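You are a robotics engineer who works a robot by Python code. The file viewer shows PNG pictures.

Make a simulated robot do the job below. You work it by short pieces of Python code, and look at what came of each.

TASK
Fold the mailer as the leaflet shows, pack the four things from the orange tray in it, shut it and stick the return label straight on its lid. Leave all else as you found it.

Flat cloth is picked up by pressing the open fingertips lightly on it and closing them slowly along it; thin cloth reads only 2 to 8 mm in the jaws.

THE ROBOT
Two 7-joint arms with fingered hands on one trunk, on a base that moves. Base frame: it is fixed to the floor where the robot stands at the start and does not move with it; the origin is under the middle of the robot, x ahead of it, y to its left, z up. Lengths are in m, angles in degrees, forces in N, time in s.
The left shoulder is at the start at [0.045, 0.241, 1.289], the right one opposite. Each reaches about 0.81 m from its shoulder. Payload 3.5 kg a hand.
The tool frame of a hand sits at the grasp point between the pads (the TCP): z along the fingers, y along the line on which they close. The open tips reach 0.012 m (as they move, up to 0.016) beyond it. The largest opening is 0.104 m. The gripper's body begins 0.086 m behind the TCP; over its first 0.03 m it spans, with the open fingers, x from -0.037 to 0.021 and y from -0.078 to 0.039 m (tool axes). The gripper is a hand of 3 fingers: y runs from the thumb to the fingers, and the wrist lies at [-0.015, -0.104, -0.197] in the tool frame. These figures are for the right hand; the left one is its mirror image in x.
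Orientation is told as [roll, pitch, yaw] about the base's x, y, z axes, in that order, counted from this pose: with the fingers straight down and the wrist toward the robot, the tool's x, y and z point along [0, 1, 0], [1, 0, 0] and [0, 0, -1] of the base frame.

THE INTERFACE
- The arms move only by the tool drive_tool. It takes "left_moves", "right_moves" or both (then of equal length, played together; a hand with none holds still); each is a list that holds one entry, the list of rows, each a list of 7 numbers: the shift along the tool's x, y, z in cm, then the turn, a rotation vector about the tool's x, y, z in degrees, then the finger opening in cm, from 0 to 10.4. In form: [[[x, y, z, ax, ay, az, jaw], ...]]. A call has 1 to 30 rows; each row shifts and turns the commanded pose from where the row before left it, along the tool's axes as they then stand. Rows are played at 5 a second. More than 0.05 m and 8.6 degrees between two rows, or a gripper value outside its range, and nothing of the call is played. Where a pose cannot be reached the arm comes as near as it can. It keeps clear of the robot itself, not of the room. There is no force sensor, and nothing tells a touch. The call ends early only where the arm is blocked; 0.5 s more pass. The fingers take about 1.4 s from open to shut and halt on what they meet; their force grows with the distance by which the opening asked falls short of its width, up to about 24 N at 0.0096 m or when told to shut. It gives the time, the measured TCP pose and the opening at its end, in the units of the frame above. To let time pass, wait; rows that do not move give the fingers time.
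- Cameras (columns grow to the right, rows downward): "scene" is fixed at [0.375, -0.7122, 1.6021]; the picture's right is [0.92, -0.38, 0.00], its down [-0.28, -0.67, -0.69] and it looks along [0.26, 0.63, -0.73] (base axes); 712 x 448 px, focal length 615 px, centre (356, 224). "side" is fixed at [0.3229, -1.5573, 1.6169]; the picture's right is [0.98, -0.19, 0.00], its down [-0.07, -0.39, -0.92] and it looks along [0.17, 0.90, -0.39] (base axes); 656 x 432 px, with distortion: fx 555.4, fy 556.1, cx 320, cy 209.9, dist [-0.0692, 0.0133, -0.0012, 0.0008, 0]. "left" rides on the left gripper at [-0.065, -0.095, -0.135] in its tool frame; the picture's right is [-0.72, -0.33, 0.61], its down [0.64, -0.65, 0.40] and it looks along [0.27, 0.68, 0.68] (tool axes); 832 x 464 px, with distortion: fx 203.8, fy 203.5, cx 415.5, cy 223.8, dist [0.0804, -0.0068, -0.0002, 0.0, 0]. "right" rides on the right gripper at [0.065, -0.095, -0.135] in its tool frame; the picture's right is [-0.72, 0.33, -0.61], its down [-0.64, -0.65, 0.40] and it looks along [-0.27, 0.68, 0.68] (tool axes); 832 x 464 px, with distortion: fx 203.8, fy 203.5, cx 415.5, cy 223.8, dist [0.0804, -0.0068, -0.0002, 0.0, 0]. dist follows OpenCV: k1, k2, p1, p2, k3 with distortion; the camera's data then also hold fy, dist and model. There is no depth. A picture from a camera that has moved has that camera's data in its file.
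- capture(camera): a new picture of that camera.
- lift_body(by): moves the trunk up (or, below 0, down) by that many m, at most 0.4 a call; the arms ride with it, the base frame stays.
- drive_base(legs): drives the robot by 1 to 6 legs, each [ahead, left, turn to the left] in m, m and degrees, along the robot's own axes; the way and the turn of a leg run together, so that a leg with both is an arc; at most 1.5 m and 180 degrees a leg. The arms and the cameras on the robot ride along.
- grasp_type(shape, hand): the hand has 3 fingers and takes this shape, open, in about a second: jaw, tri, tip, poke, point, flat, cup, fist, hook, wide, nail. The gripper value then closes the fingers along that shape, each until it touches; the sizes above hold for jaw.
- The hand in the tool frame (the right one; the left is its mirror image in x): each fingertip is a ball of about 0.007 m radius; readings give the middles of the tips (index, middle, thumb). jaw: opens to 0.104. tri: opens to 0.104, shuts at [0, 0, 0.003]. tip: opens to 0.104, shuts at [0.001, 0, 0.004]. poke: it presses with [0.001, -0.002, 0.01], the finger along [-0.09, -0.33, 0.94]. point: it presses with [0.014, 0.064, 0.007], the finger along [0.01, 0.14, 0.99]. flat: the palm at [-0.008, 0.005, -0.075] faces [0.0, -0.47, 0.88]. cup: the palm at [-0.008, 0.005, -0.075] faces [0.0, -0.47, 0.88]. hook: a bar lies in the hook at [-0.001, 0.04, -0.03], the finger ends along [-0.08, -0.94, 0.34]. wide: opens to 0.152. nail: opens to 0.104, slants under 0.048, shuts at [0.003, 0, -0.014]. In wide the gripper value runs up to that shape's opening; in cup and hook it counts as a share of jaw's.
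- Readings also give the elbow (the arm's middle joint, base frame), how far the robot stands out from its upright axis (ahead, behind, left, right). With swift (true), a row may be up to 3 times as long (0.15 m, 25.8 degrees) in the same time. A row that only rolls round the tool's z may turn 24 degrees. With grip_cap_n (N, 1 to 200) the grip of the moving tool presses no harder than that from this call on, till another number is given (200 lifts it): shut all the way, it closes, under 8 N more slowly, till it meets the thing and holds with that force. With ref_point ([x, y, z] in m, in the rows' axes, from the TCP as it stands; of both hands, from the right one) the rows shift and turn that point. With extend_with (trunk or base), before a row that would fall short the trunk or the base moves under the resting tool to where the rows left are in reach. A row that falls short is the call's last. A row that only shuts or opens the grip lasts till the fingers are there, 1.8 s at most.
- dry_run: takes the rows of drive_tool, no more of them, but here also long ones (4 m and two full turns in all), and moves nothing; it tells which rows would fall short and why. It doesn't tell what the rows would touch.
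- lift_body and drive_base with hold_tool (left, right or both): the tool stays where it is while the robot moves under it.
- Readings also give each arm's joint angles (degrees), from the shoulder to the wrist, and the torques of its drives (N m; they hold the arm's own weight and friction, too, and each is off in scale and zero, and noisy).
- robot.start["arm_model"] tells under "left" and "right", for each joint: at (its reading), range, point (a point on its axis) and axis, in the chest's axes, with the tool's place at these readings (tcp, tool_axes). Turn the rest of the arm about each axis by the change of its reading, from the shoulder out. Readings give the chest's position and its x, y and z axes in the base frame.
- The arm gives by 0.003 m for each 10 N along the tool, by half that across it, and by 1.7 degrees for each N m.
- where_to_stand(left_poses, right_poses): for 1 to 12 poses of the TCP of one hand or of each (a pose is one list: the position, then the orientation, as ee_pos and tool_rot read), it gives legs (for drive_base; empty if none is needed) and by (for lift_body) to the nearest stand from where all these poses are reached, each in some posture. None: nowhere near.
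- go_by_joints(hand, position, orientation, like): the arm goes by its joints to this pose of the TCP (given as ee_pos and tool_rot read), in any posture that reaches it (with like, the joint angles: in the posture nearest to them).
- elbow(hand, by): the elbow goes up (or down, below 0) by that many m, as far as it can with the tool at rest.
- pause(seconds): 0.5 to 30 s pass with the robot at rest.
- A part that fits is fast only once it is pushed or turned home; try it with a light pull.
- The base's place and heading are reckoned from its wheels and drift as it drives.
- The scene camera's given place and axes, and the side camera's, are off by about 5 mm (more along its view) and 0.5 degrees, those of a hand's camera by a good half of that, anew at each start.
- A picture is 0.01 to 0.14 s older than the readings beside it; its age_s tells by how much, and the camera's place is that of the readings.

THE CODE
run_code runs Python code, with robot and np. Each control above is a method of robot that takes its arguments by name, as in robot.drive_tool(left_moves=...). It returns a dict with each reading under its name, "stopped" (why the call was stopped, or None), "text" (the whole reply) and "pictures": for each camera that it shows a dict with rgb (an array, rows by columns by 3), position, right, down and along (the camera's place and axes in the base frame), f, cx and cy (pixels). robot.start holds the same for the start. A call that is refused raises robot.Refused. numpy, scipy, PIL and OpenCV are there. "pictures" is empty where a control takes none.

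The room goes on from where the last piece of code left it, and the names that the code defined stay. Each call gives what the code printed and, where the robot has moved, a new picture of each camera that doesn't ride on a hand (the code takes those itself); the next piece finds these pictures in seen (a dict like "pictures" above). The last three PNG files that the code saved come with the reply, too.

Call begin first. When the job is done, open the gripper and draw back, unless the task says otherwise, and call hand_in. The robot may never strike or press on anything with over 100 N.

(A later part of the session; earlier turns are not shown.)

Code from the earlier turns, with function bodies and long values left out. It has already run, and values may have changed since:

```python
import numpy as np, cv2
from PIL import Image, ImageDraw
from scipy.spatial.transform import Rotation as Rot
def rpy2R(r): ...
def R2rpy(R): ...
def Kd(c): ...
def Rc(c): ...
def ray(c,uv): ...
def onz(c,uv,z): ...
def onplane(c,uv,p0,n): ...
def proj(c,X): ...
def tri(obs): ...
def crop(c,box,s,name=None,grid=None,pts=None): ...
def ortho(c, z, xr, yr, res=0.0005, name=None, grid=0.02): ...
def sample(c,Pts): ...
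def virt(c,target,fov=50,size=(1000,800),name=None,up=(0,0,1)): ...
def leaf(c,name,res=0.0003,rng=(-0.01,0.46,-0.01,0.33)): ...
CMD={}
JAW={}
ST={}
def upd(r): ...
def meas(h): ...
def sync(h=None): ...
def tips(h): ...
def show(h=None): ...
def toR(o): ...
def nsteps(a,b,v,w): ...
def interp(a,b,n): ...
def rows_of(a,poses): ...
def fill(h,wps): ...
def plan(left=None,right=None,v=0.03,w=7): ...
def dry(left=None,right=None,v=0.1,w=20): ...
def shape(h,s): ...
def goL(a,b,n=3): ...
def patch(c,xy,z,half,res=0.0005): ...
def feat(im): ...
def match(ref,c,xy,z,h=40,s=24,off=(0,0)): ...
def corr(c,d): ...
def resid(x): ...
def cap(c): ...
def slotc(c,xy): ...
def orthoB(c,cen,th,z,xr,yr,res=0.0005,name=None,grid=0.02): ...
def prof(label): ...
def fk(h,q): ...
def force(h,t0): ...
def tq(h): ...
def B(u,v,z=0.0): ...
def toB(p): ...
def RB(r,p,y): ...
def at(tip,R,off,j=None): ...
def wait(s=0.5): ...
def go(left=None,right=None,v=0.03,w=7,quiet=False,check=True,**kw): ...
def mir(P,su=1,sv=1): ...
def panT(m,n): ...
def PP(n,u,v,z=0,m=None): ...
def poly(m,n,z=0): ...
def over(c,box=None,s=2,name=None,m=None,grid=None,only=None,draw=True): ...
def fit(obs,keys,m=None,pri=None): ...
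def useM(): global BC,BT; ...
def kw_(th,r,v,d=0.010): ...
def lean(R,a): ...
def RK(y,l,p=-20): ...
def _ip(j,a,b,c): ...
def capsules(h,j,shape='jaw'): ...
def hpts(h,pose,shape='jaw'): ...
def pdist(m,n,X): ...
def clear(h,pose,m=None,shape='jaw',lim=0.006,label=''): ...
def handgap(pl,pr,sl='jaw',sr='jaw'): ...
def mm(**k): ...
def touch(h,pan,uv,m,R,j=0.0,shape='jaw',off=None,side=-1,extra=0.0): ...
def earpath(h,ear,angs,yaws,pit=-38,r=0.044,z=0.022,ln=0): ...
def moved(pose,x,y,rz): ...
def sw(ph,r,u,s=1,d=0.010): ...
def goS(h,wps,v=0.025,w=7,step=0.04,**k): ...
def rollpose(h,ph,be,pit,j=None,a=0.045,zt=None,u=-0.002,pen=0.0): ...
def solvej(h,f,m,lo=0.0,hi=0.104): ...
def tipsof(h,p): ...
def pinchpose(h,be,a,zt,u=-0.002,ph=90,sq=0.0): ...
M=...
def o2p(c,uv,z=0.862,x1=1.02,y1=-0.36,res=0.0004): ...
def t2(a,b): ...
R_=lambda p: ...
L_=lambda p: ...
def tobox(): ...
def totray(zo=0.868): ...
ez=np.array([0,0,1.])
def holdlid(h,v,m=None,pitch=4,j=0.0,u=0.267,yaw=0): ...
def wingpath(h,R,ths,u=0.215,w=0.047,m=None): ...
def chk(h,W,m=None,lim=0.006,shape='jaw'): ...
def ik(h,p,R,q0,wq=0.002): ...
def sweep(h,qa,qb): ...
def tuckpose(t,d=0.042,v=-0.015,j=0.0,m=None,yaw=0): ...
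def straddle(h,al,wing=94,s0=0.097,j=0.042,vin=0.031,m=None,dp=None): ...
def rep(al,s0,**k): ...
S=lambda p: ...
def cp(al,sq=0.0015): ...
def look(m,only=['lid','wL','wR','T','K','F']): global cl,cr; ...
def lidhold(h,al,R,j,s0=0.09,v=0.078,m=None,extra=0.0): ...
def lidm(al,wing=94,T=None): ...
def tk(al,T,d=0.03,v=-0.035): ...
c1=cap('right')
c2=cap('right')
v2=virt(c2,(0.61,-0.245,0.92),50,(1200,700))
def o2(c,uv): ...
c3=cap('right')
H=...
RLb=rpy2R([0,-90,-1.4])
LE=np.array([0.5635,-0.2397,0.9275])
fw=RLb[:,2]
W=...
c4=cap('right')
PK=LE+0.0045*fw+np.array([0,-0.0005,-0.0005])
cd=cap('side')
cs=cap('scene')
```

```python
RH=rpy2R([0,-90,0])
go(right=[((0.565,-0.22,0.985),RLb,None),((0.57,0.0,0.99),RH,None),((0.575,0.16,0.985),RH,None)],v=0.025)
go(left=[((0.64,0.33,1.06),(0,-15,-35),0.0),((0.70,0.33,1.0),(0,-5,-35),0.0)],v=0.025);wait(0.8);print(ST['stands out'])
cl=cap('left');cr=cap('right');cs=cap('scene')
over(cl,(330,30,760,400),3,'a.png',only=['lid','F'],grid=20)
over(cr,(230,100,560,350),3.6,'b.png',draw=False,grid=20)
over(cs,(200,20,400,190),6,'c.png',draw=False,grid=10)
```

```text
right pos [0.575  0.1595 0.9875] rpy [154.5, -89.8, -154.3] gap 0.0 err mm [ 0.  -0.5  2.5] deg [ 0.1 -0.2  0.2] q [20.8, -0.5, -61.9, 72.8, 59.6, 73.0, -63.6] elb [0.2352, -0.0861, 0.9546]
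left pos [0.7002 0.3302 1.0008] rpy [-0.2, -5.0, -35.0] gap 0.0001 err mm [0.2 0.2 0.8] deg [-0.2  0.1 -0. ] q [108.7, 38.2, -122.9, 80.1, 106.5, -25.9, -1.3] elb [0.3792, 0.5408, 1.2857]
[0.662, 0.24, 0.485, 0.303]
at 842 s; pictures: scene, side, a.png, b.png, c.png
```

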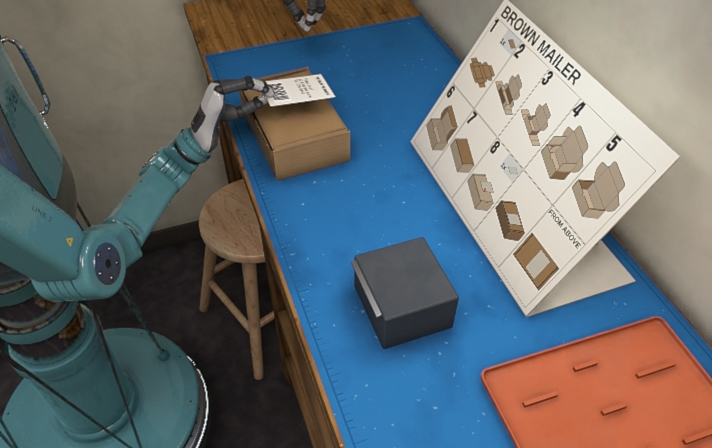

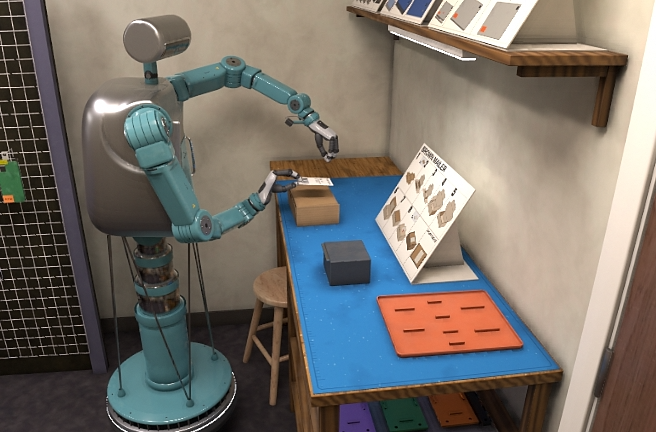

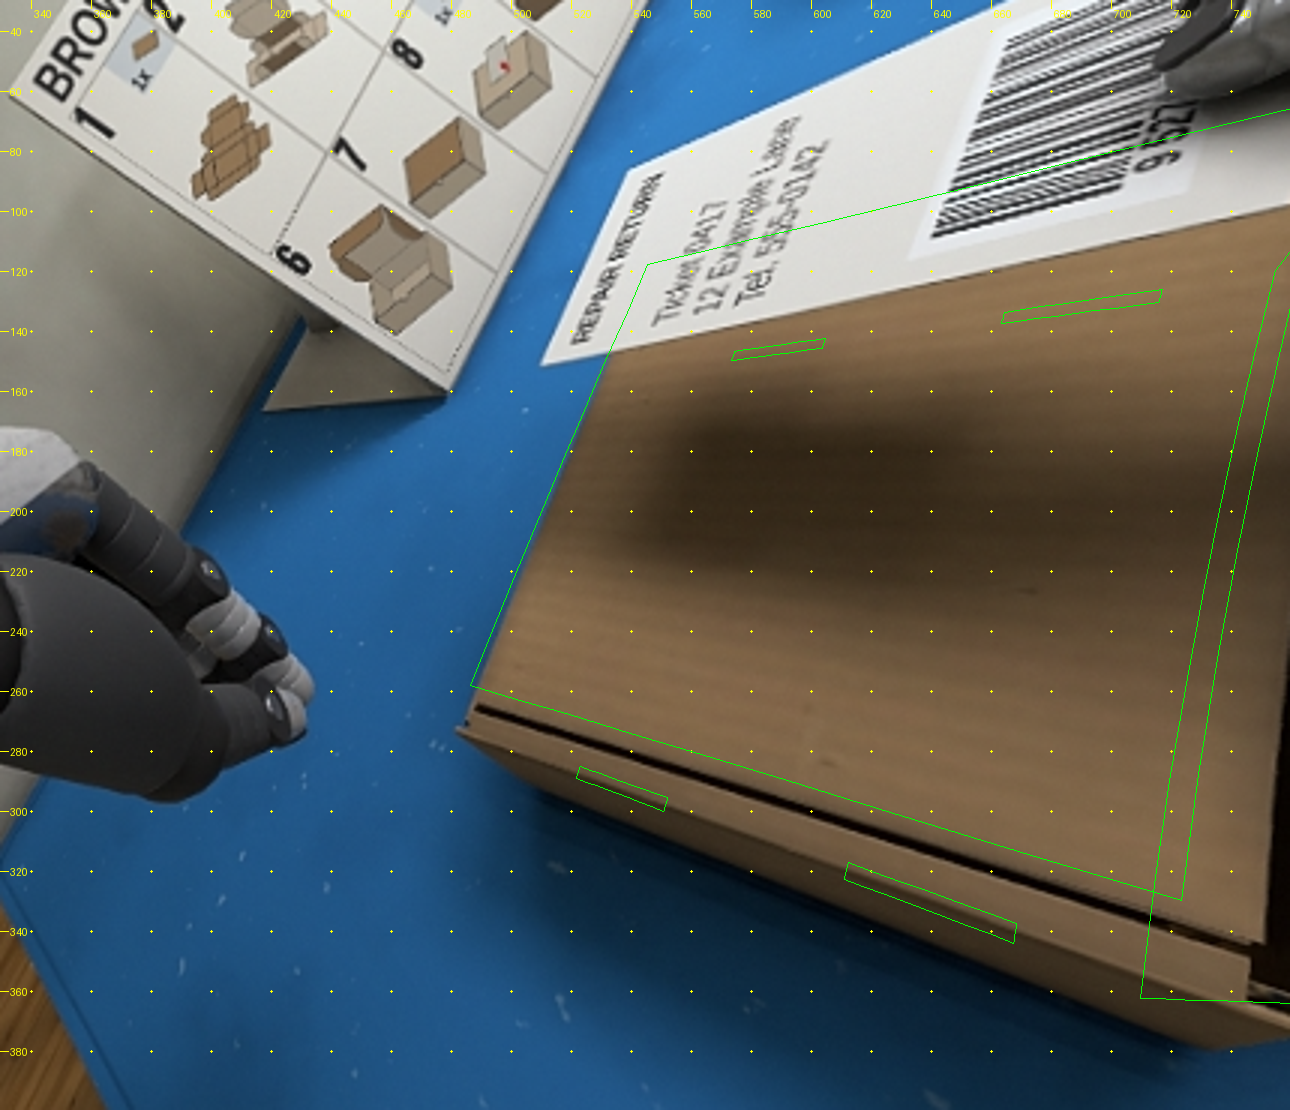

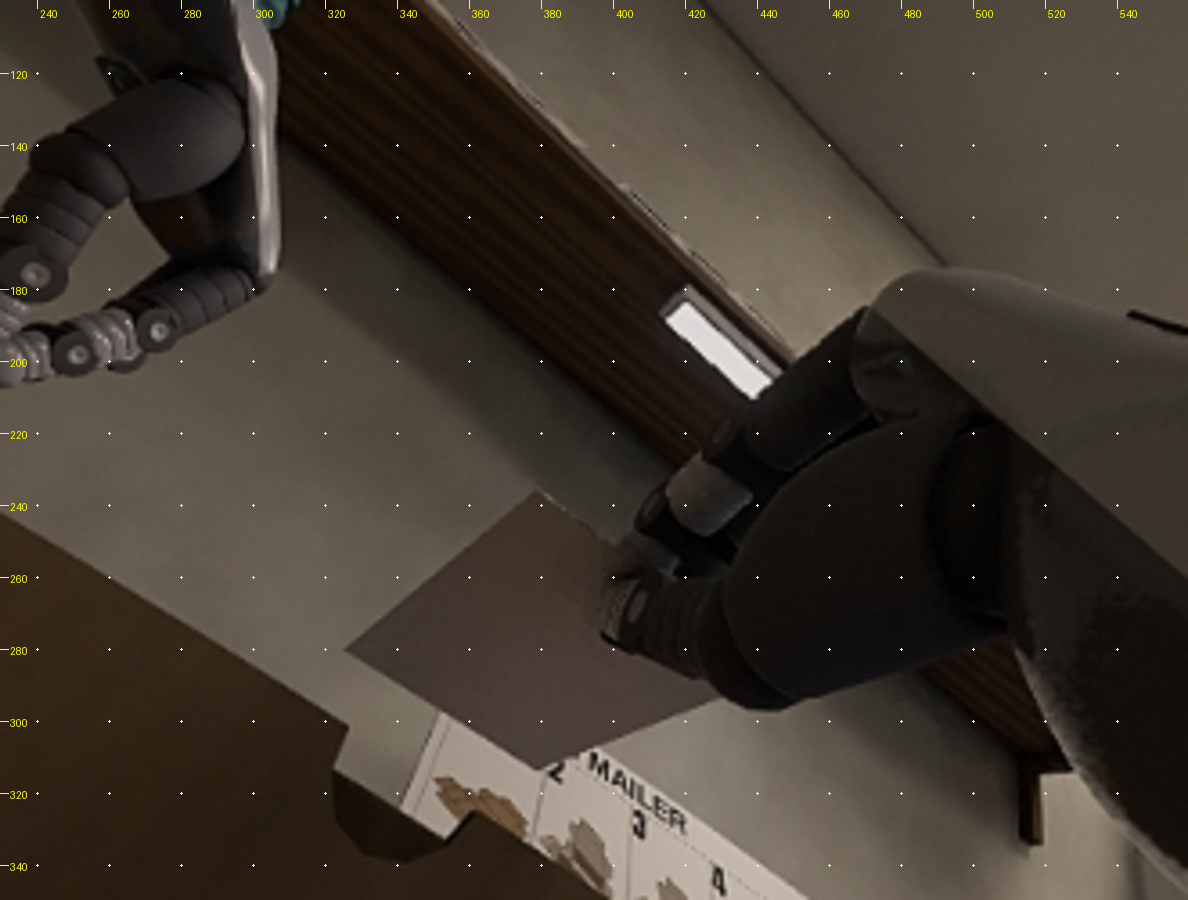

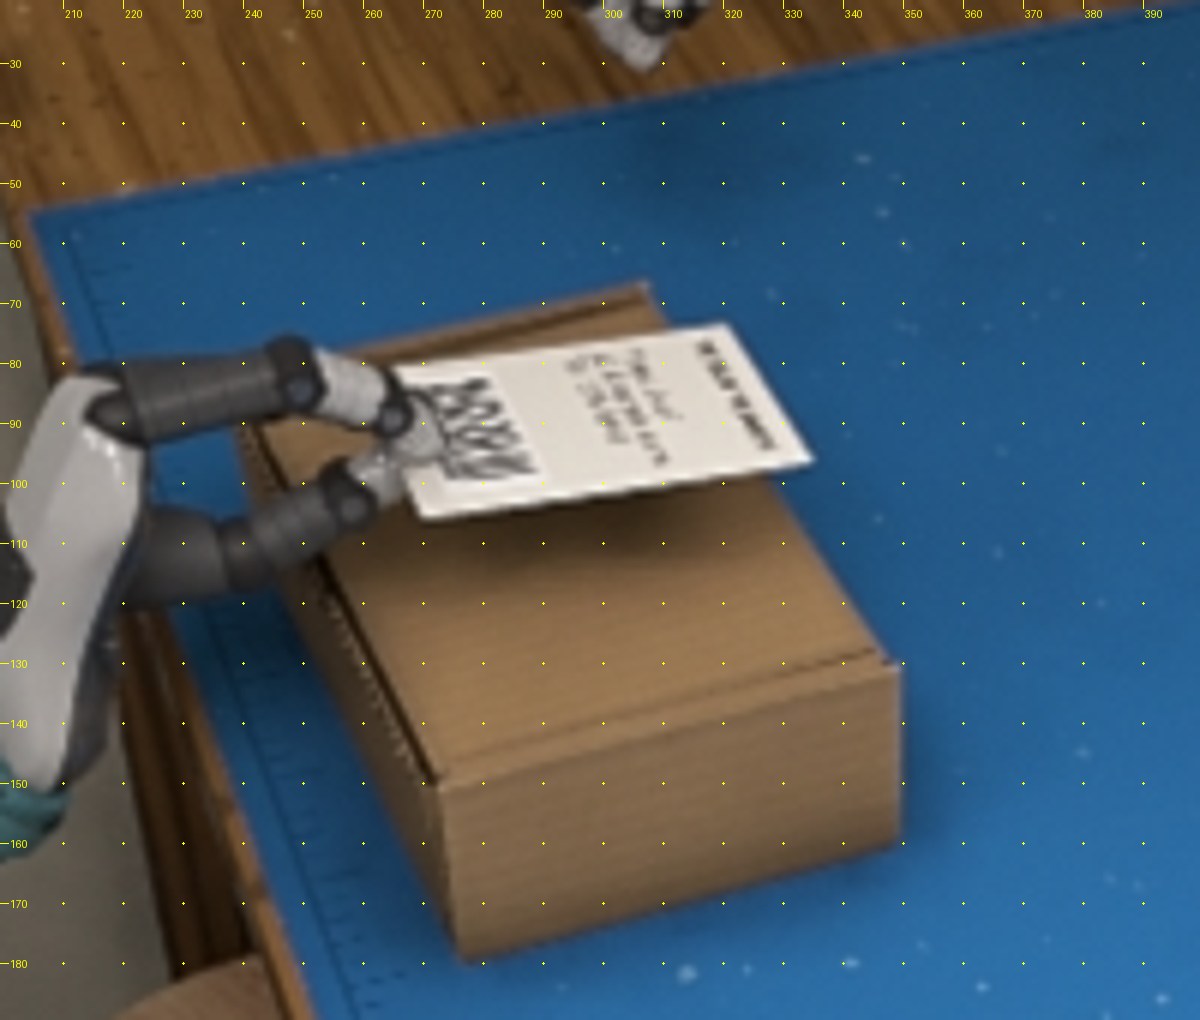

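```python
cl0=cl
go(left=[((0.66,0.27,1.04),(0,5,-35),0.0)],v=0.025);wait(0.8);cla=cap('left')
go(left=[((0.64,0.35,1.0),(0,-10,-60),0.0)],v=0.025);wait(0.8);clb=cap('left');print(ST['stands out'])
print(cla['position'],clb['position'])
va=virt(cla,(0.625,0.19,0.94),75,(1200,1100),'a.png',up=(1,0,0))
vb=virt(clb,(0.625,0.19,0.94),60,(1200,900),'b.png')
```

```text
left pos [0.6612 0.2695 1.0408] rpy [0.0, 4.8, -34.9] gap 0.0001 err mm [ 1.2 -0.5  0.8] deg [-0.1 -0.2  0.1] q [117.5, 30.2, -123.5, 86.1, 102.6, -39.2, 15.7] elb [0.3918, 0.5013, 1.3267]
left pos [0.6409 0.3502 1.0002] rpy [0.0, -10.3, -59.6] gap 0.0001 err mm [0.9 0.2 0.2] deg [-0.3 -0.2  0.4] q [94.6, 52.6, -101.0, 84.6, 124.3, -39.7, -47.9] elb [0.334, 0.5906, 1.2322]
[0.593, 0.24, 0.53, 0.303]
[0.5572 0.263  1.1792] [0.5269 0.416  1.114 ]
at 846 s; pictures: scene, side, a.png, b.png
```

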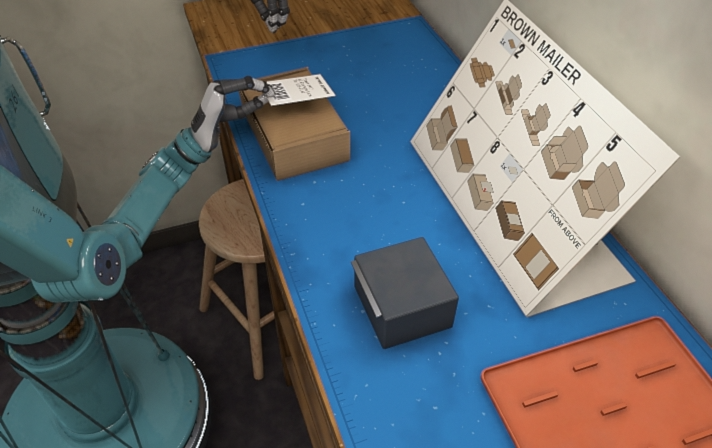

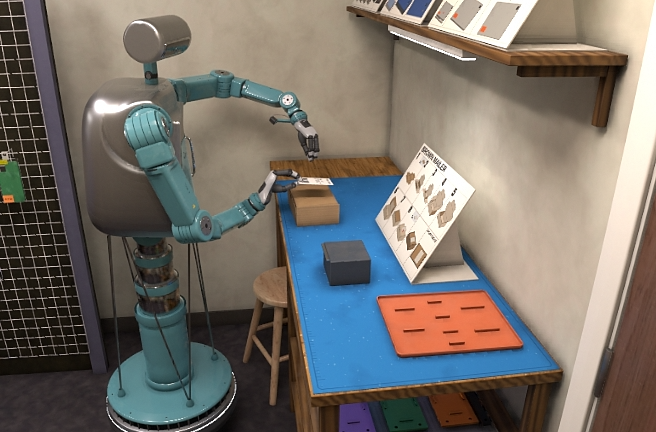

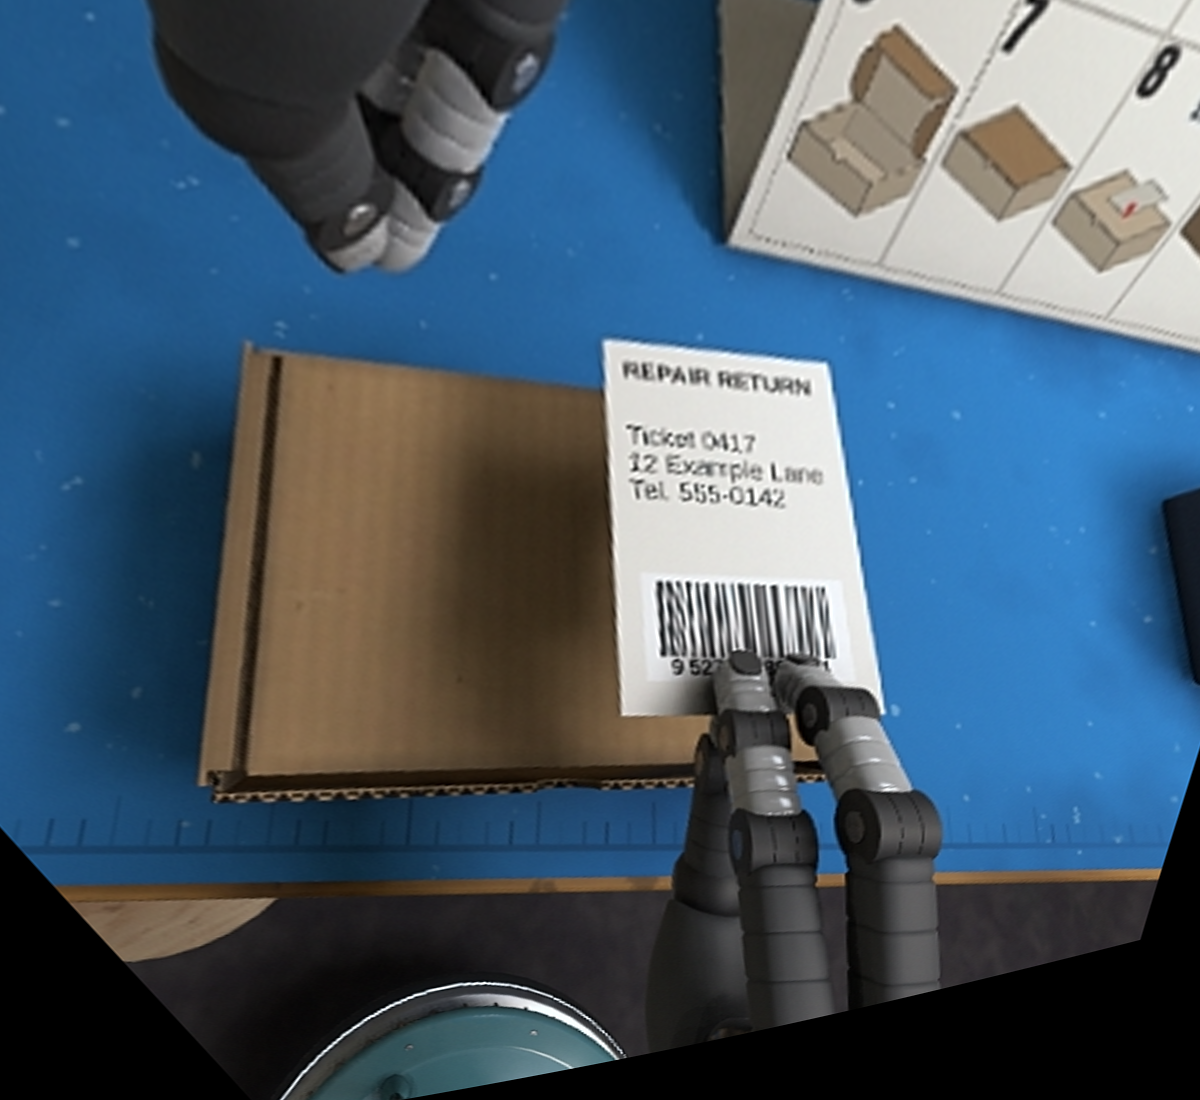

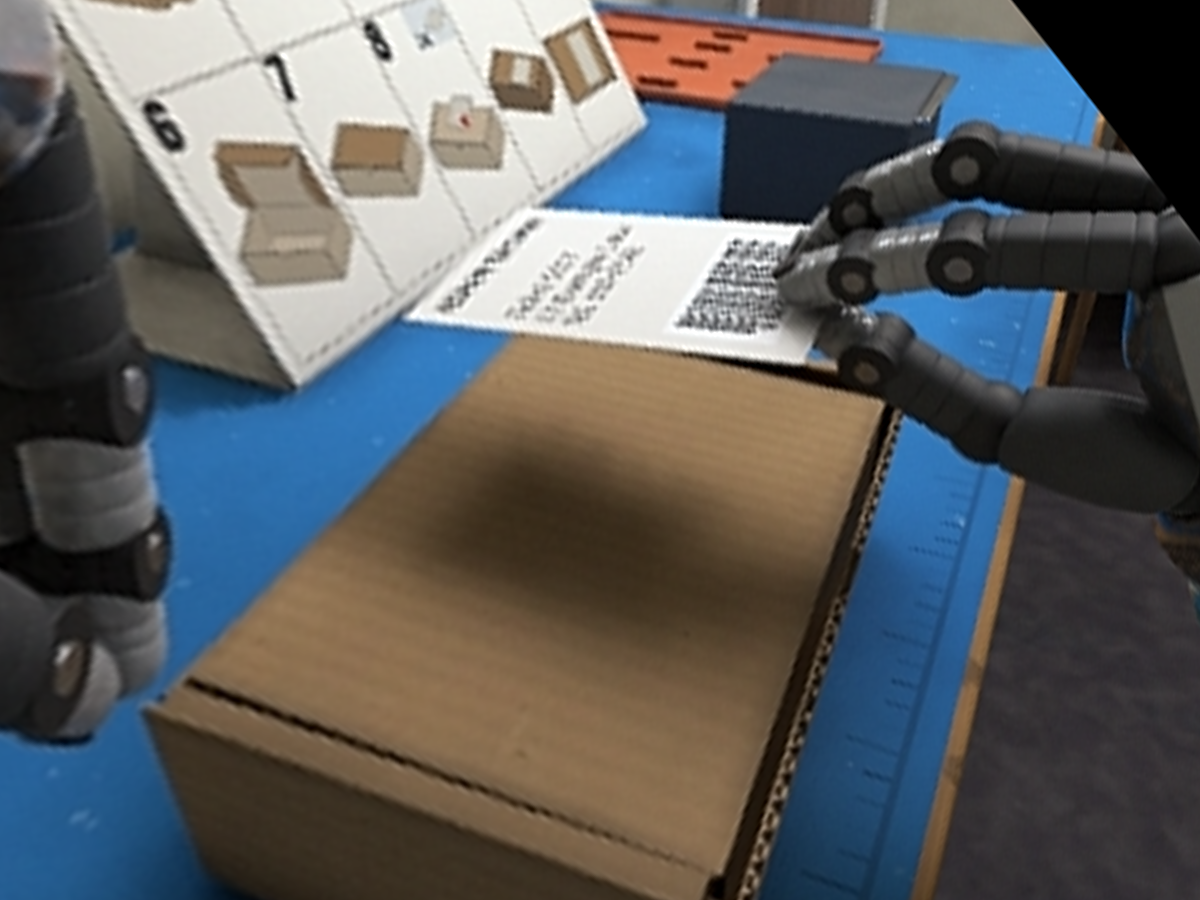

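```python
A=lambda p:np.array(p,float)
c0p=lambda p:A(p)/3+[330,30]-0.5
crp=lambda p:A(p)/3.6+[230,100]-0.5
FL=tri([(va,A((603,339))),(vb,A((402,318)))]);FR=tri([(va,A((830,362))),(vb,A((526,208)))]);NL=tri([(va,A((621,714))),(vb,A((803,363)))])
print(FL,FR,NL)
print(tri([(va,A((603,339))),(vb,A((402,318))),(cr,crp((344,650)))]),tri([(va,A((830,362))),(vb,A((526,208))),(cr,crp((535,770)))]),tri([(va,A((621,714))),(vb,A((803,363))),(cr,crp((536,491)))]))
print('lid',tri([(va,A((283,357))),(vb,A((190,678)))]),tri([(va,A((248,774))),(vb,A((722,872)))]),tri([(va,A((246,342))),(vb,A((142,707)))]))
print(meas('right')[0])
ortho(cla,0.924,(0.53,0.73),(0.06,0.33),0.00025,'a.png',0.01)
```

```text
(array([0.6813, 0.2   , 0.976 ]), [array([0. , 0.2]), array([-0.2, -0.1])]) (array([0.6821, 0.1235, 0.9803]), [array([0.6, 4. ]), array([-3.7, -1.4])]) (array([0.5685, 0.1987, 0.9872]), [array([0.3, 1.7]), array([-1.8, -0.2])])
(array([0.683 , 0.1976, 0.9738]), [array([5.5, 0. ]), array([0.2, 2.1]), array([-1.1, -0.7])]) (array([0.6844, 0.1201, 0.9773]), [array([4. , 3.6]), array([-4.6,  2.4]), array([ 0. , -0.6])]) (array([0.569 , 0.1975, 0.9852]), [array([2.3, 0.2]), array([-3.5,  4.1]), array([ 0.9, -0.8])])
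lid (array([0.6879, 0.2957, 0.9229]), [array([0.1, 0.2]), array([-0.2, -0.1])]) (array([0.5536, 0.2922, 0.9203]), [array([0.1, 0.7]), array([-1. , -0.2])]) (array([0.6916, 0.3075, 0.9232]), [array([-0.1, -0.3]), array([0.5, 0.1])])
[0.575  0.1596 0.9875]
at 846 s; pictures: a.png
```

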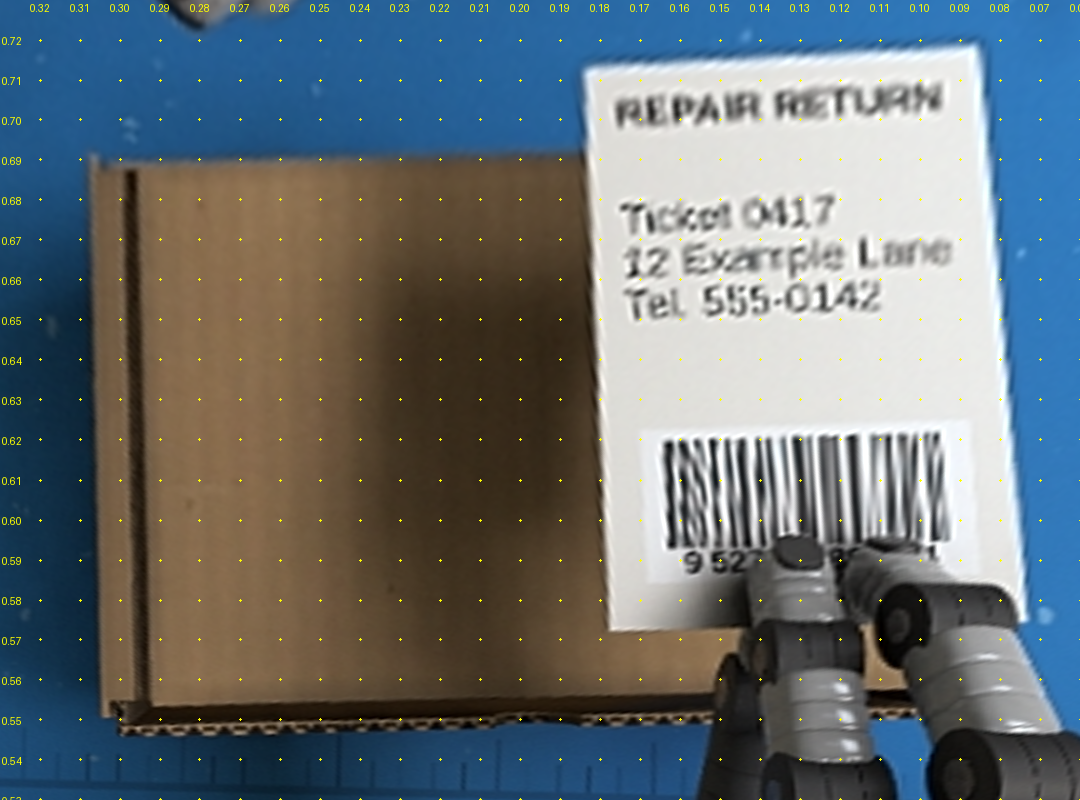

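```python
def labframe(FL,FR,NL):
    l=FL-FR;l/=np.linalg.norm(l);f=FL-NL;f/=np.linalg.norm(f);n=np.cross(f,l);n/=np.linalg.norm(n)
    l2=np.cross(n,f);l=(l+l2)/np.linalg.norm(l+l2);f=np.cross(l,n)
    return (FL+FR)/2,np.c_[f,l,n]
o,Rl_=labframe(FL[0],FR[0],NL[0]);pm,Rm=meas('right')
Lo=Rm.T@(o-pm);LR=Rm.T@Rl_;print(Lo,Rot.from_matrix(Rl_).as_euler('xyz',degrees=True))
M.update(x=0.6225,y=0.196,rz=1.15);useM();M.update(lidm(-1.3,89,90));M['K']=91;M['lid']=180+1.3-91
ex=B(1,0)-B(0,0);ey=B(0,1)-B(0,0)
print(PP('lid',.139,.098,-.003),PP('lid',.273,.098,-.003))
LC=np.array([0.6238,0.177,0.0]);ZF=0.9232
def labpose(t,dz=0.0,j=0.0,du=0,dv=0,dyaw=0):
    Rd=Rot.from_euler('xyz',[0,t,1.15+dyaw],degrees=True).as_matrix();R=Rd@LR.T
    o=LC+(0.0572+du)*ex+dv*ey+np.array([0,0,ZF+dz]);return (o-R@Lo,R,j)
for t in (12,14,16,18):
    p=labpose(t);clear('right',(p[0],p[1],0.012),M,lim=0.012,label='%d %s %s'%(t,np.round(p[0],4),np.round(R2rpy(p[1]),1)))
```

```text
[ 0.002  -0.0095  0.1067] [-3.1686  5.6302  0.4927]
[0.6863 0.2953 0.9249] [0.5523 0.2926 0.9219]
12 [0.576  0.1749 0.9443] [ 26.3 -82.9 -26. ] right F:thb1 -4,thb0 +6,thb2 +6; lid:thb1 +0,thb2 +2; T:thb1 +1,thb2 +4
14 [0.5768 0.1749 0.9479] [ 20.4 -81.1 -20.2] right F:thb1 +0,thb0 +6,thb2 +9; lid:thb1 +4,thb2 +6; T:thb1 +5,thb2 +8
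16 [0.5777 0.1749 0.9515] [ 16.5 -79.2 -16.3] right F:thb1 +5,thb0 +8; lid:thb1 +8,thb2 +10; T:thb1 +10
18 [0.5788 0.1749 0.9551] [ 13.7 -77.3 -13.7] right F:thb1 +10,thb0 +11
at 846 s; pictures: none, as the robot has not moved
```

```python
TL=15.5
p=labpose(TL,0.03);p2=labpose(TL,0.004)
go(right=[p,(p2[0]-0.002*ez,p2[1],0)],v=0.008);wait(0.8)
clb=cap('left')
shape('left','point');sync('left')
go(left=[((0.62,0.28,1.10),(0,0,-40),None),((0.63,0.20,1.08),(0,10,-30),None)],v=0.025);wait(0.8);cla=cap('left');print(cla['position'])
va=virt(cla,(0.625,0.19,0.93),60,(1200,1100),'a.png',up=(1,0,0))
vb=virt(clb,(0.625,0.19,0.93),55,(1200,900),'b.png')
ortho(cla,0.927,(0.53,0.73),(0.06,0.33),0.00025,'c.png',0.01)
```

```text
right pos [0.578  0.176  0.9547] rpy [17.6, -79.8, -17.6] gap 0.0 err mm [0.5 1.1 2.1] deg [ 0.  -0.1 -0.2] q [23.4, -1.8, -68.3, 71.5, 74.3, 75.3, -67.1] elb [0.2482, -0.0794, 0.9588]
left pos [0.628  0.1994 1.0813] rpy [0.0, 10.2, -30.2] gap 0.0001 err mm [-2.  -0.6  1.3] deg [ 0.1  0.2 -0.2] q [122.4, 20.7, -119.2, 87.3, 102.5, -50.0, 31.5] elb [0.3998, 0.4543, 1.3552]
[0.5361 0.1772 1.2261]
at 854 s; pictures: scene, side, a.png, b.png, c.png
```

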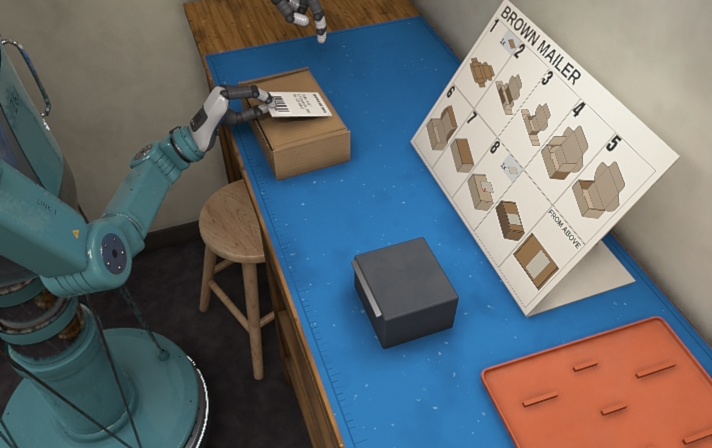

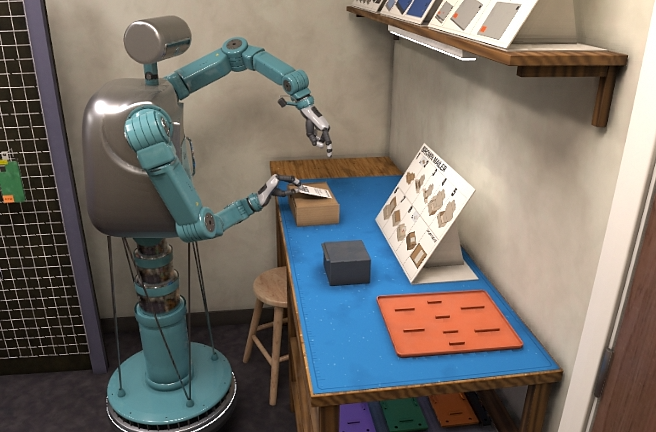

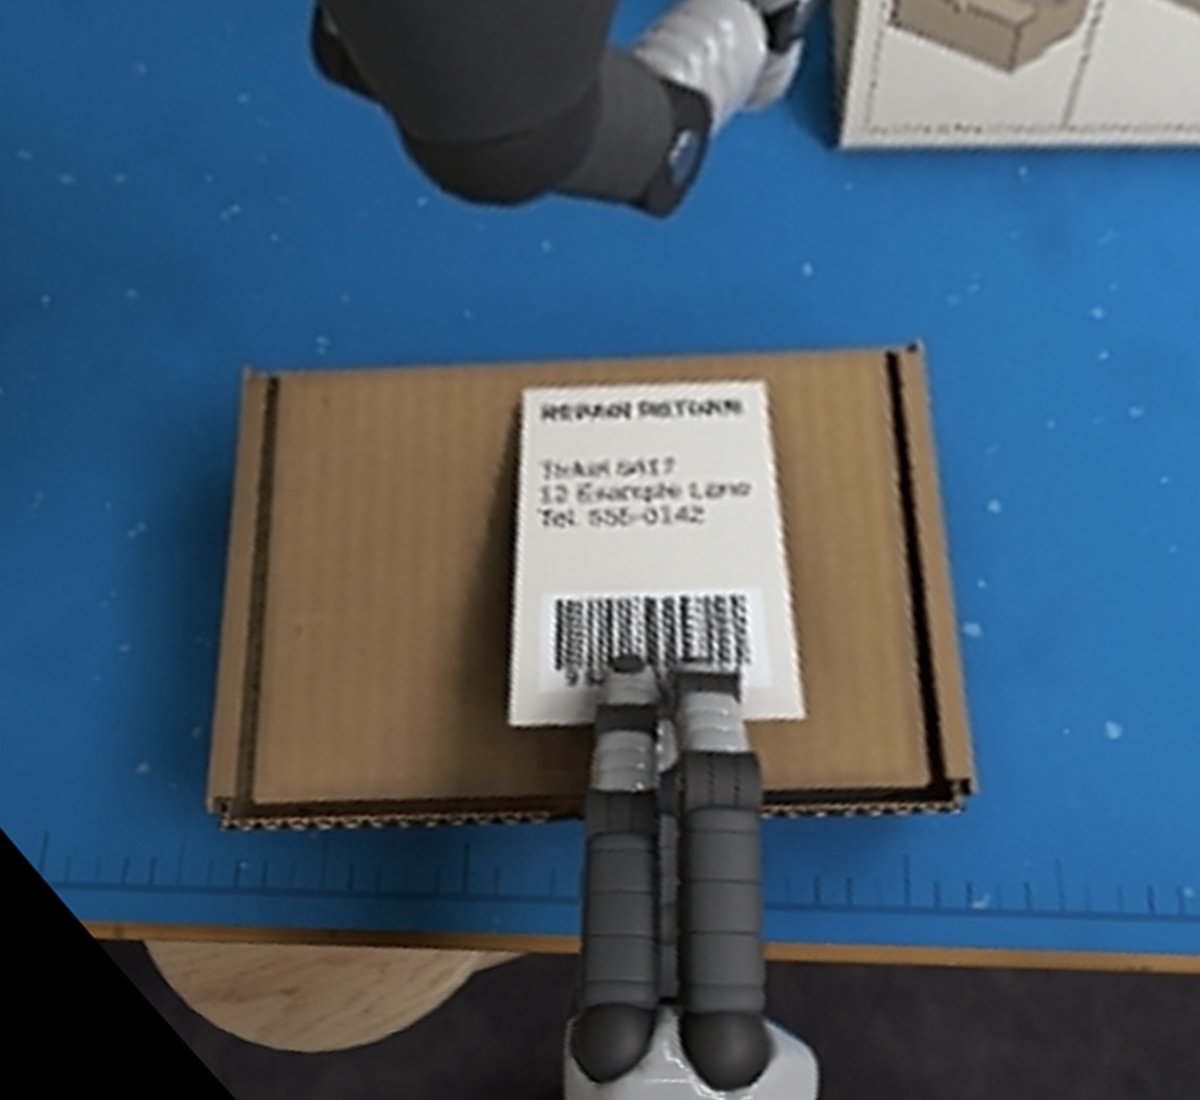

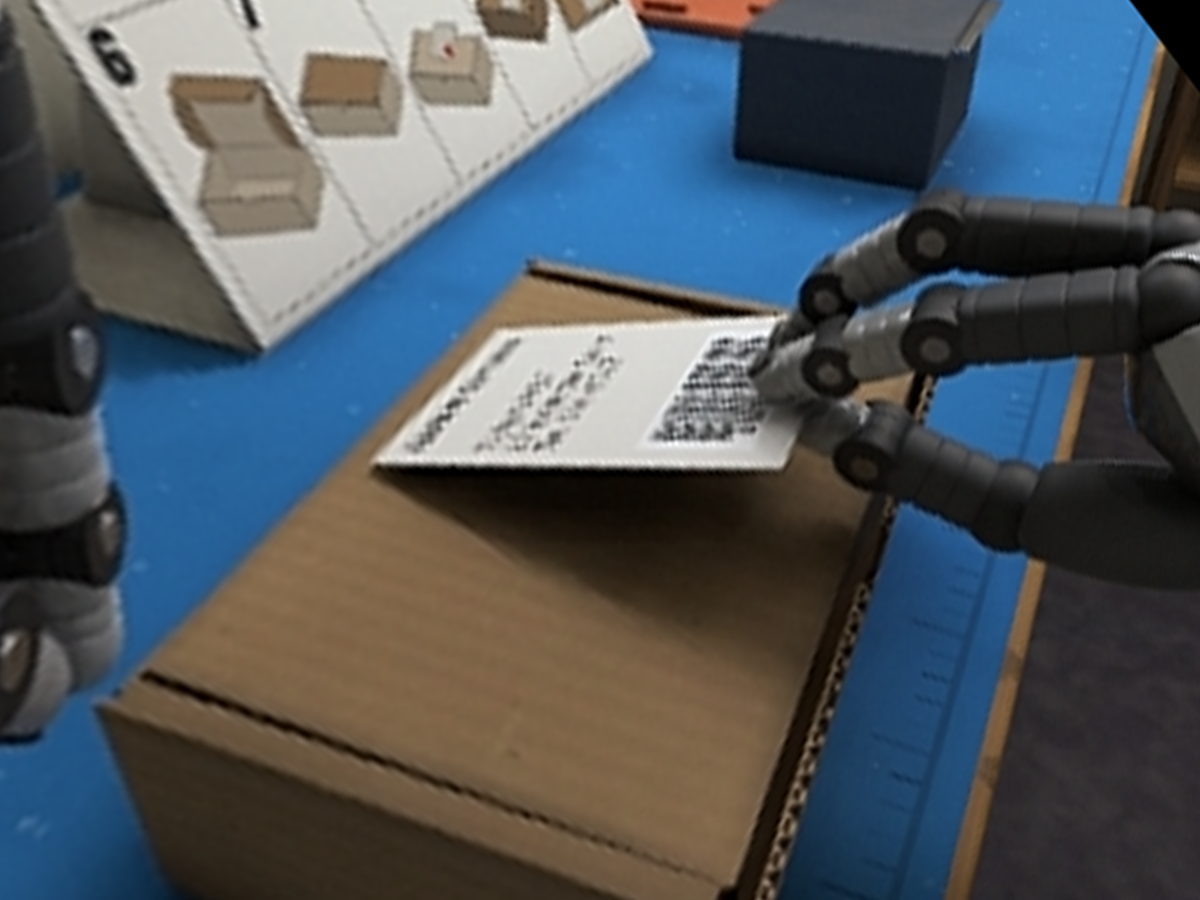

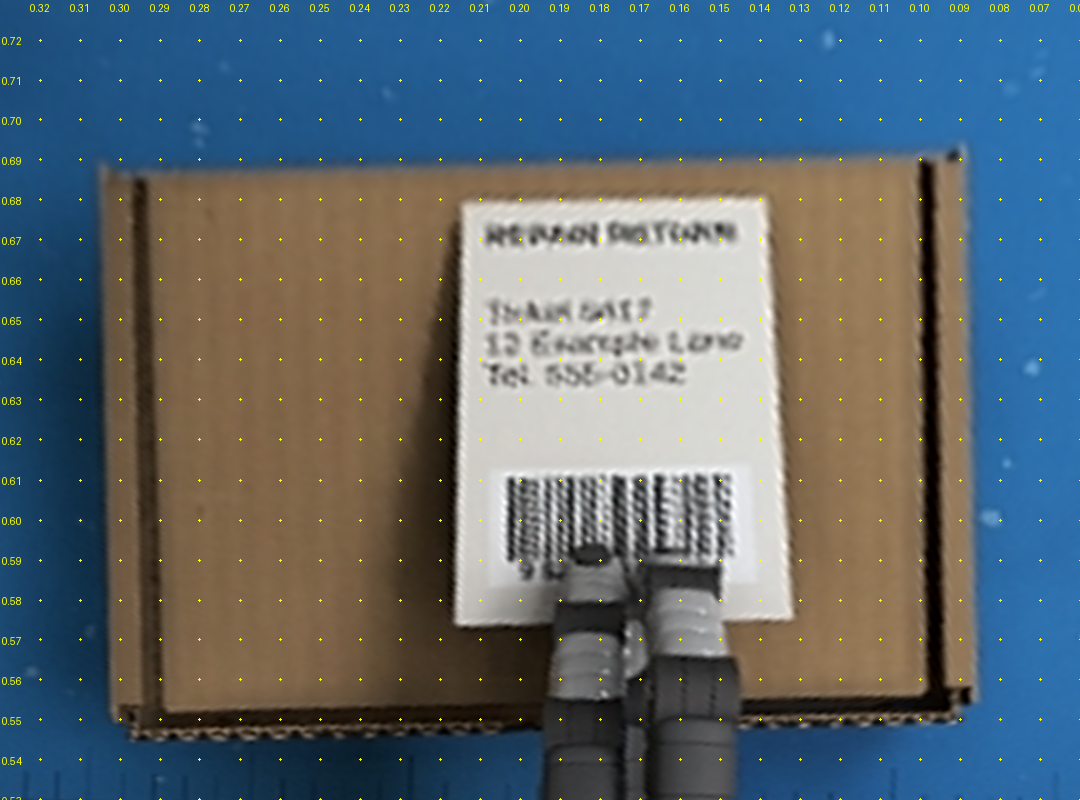

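```python
fl=tri([(va,A((523,390))),(vb,A((371,466)))]);fr=tri([(va,A((766,381))),(vb,A((497,329)))]);print(fl,fr,tri([(va,A((509,725))),(vb,A((783,469)))]))
print('lid',tri([(va,A((281,376))),(vb,A((143,672)))]),tri([(va,A((885,351))),(vb,A((527,274)))]))
print(ST['left_fingertips'],JAW['left'])
RPT=RB(0,-8,-55);PTO=np.array(ST['left_fingertips'][0])
def ptpose(xy,zc): return at((xy[0],xy[1],zc),RPT,PTO,None)
FE=(fl[0]+fr[0])/2
tipxy=FE[:2]-0.005*ex[:2]
pp=ptpose(tipxy,0.9318)
print(handgap((pp[0],pp[1],0),(CMD['right'][0],CMD['right'][1],0.012),'point','jaw'));clear('left',(pp[0],pp[1],0),M,'point',lim=0.02)
go(left=[ptpose(tipxy+[0,0.02],1.03),ptpose(tipxy,0.96),ptpose(tipxy,0.942)],v=0.02);wait(0.5);print(tips('left')[0])
cl=cap('left');crop(cl,(330,100,700,400),3.2,'a.png')
cs=cap('scene');over(cs,(200,20,400,190),6,'c.png',draw=False)
```

```text
(array([0.6807, 0.215 , 0.9248]), [array([-0.5, -1.8]), array([2. , 0.9])]) (array([0.6826, 0.1379, 0.9248]), [array([-0.6, -2.7]), array([2.5, 1.1])]) (array([0.5703, 0.2125, 0.9563]), [array([-0.1, -1.1]), array([1.2, 0.4])])
lid (array([0.6892, 0.2953, 0.9212]), [array([-0.7, -1.9]), array([2.8, 1.2])]) (array([0.6917, 0.0996, 0.9241]), [array([-0.1, -0.3]), array([0.2, 0.1])])
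[[-0.0131, 0.0634, -0.0001], [0.0102, -0.0071, -0.058], [-0.0176, 0.0308, -0.0271]] 0.104
('thb1', 'idx2', 55)
 left K:idx2 +10; lid:idx2 +0,idx1 +18
left pos [0.6492 0.2353 0.9331] rpy [0.0, -7.8, -54.2] gap 0.0001 err mm [-1.   0.6  0. ] deg [ 0.2  0.1 -0.3] q [95.3, 34.5, -114.3, 84.6, 103.5, -21.3, -14.9] elb [0.3965, 0.5188, 1.2296]
[0.6751 0.1768 0.9421]
at 857 s; pictures: scene, side, a.png, c.png
```

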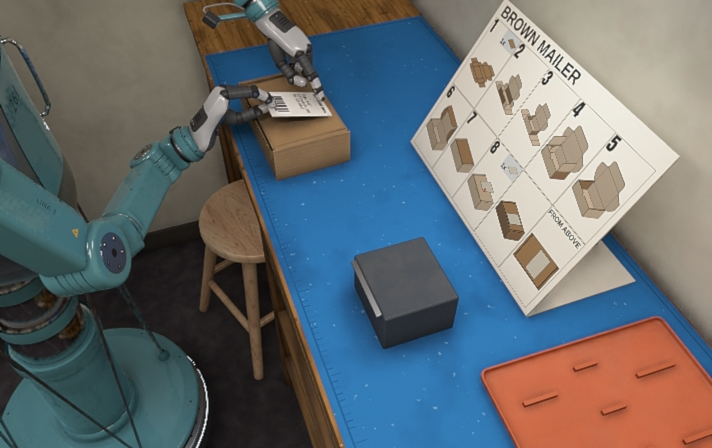

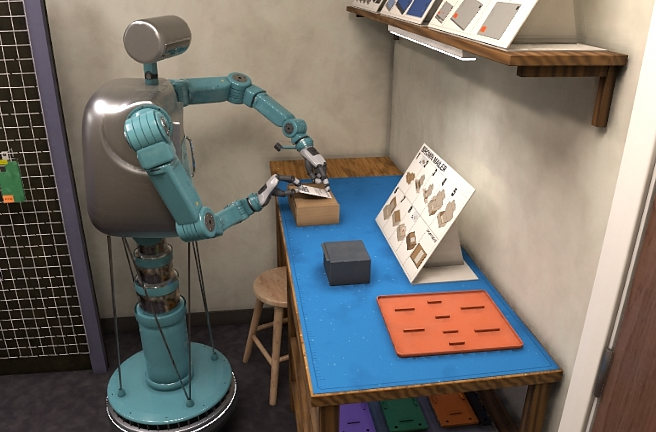

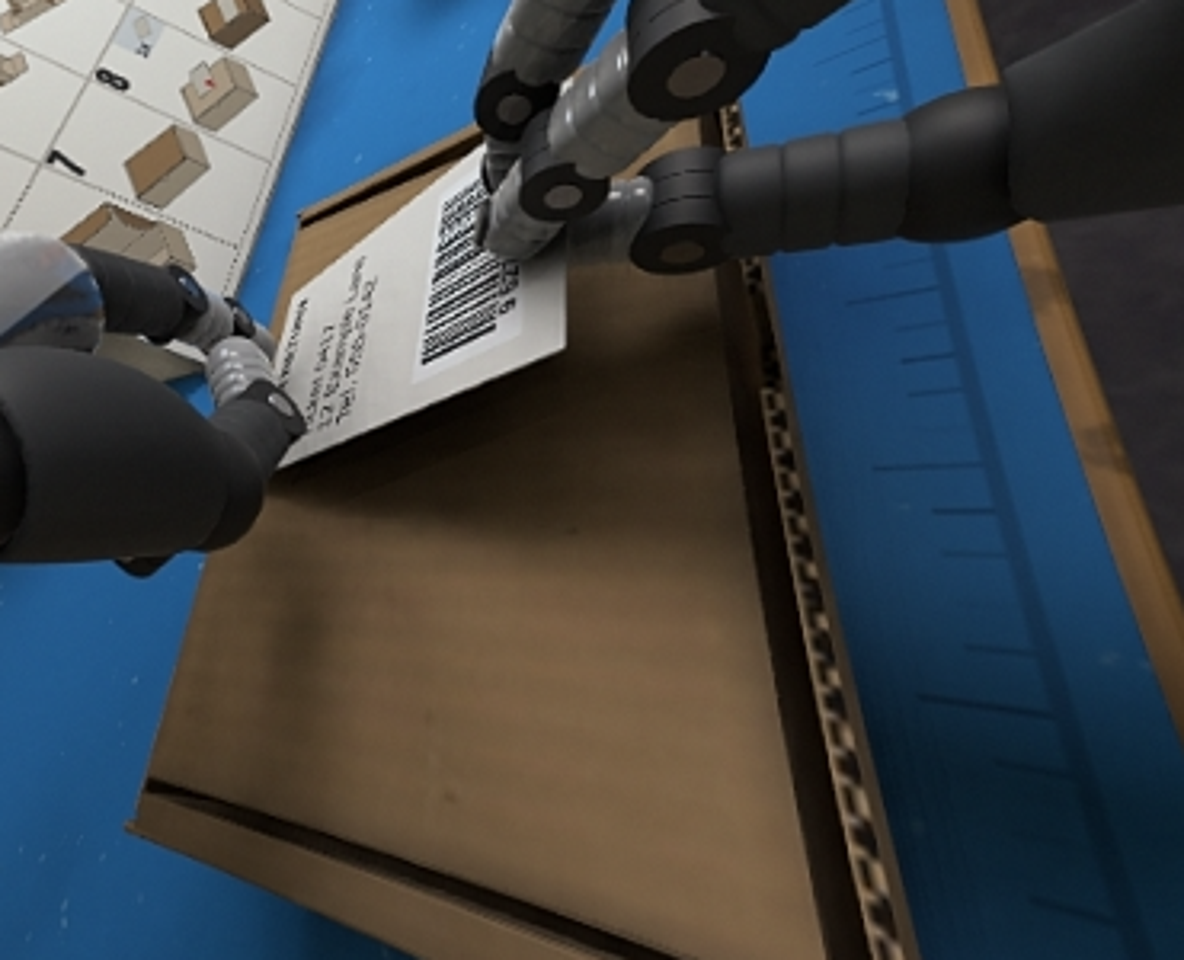

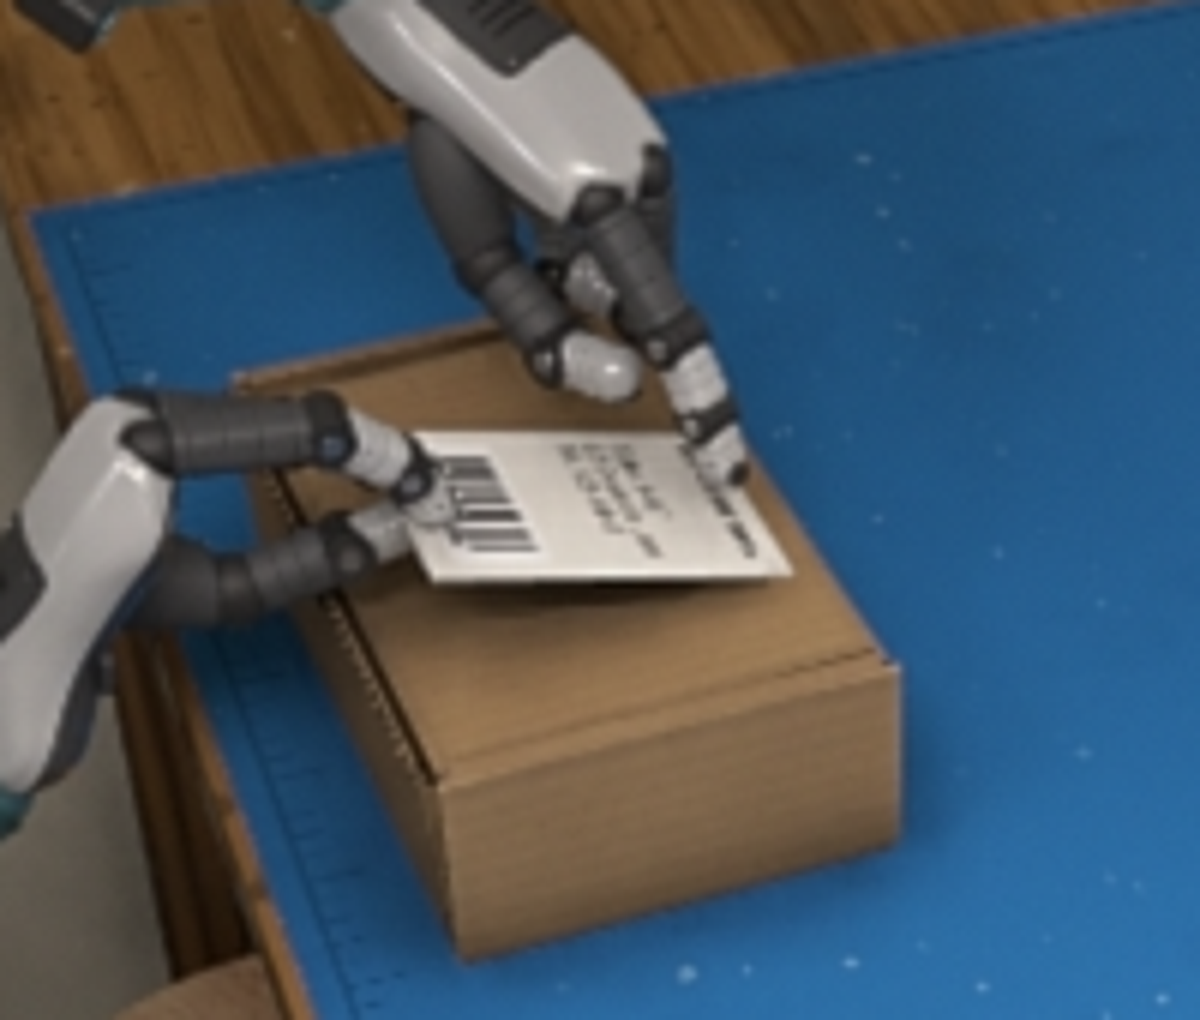

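```python
import inspect
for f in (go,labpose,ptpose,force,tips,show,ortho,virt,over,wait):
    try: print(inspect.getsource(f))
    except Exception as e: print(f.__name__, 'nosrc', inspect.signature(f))
show()
print(tips('right')); print(tips('left'))
print(CMD, JAW)
cs=cap('scene'); cr=cap('right'); cl=cap('left')
over(cs,(200,20,400,190),6,'a.png',draw=False)
from PIL import Image
Image.fromarray(cr['rgb']).resize((1664,928),Image.LANCZOS).save('b.png')
Image.fromarray(cl['rgb']).resize((1664,928),Image.LANCZOS).save('c.png')
```

```text
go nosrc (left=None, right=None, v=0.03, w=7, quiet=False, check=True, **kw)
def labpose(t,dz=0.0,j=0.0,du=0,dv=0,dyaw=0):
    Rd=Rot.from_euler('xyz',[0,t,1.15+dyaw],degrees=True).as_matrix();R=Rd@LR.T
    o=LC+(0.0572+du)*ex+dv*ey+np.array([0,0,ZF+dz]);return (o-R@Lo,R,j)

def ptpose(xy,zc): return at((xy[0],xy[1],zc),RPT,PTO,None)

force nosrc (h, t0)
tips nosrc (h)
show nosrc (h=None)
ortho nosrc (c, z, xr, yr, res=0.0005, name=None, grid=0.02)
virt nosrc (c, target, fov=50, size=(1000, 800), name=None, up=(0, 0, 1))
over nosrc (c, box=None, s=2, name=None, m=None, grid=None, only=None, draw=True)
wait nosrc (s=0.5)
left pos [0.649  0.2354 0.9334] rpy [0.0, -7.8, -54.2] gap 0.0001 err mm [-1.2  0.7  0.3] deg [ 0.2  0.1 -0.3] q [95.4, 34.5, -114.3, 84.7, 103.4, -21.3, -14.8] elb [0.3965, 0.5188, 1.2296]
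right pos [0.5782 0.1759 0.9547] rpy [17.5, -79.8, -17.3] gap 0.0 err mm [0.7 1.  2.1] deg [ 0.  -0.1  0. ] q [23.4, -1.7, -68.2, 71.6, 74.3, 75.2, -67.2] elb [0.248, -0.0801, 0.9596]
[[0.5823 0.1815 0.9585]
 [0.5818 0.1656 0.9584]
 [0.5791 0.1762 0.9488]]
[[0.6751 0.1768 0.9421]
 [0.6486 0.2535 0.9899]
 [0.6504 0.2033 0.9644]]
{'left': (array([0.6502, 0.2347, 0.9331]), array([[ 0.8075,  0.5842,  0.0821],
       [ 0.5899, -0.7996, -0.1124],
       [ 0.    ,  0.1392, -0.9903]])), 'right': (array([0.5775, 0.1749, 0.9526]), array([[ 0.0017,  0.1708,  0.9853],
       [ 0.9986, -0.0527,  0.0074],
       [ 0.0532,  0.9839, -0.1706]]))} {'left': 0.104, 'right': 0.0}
at 857 s; pictures: a.png, b.png, c.png
```

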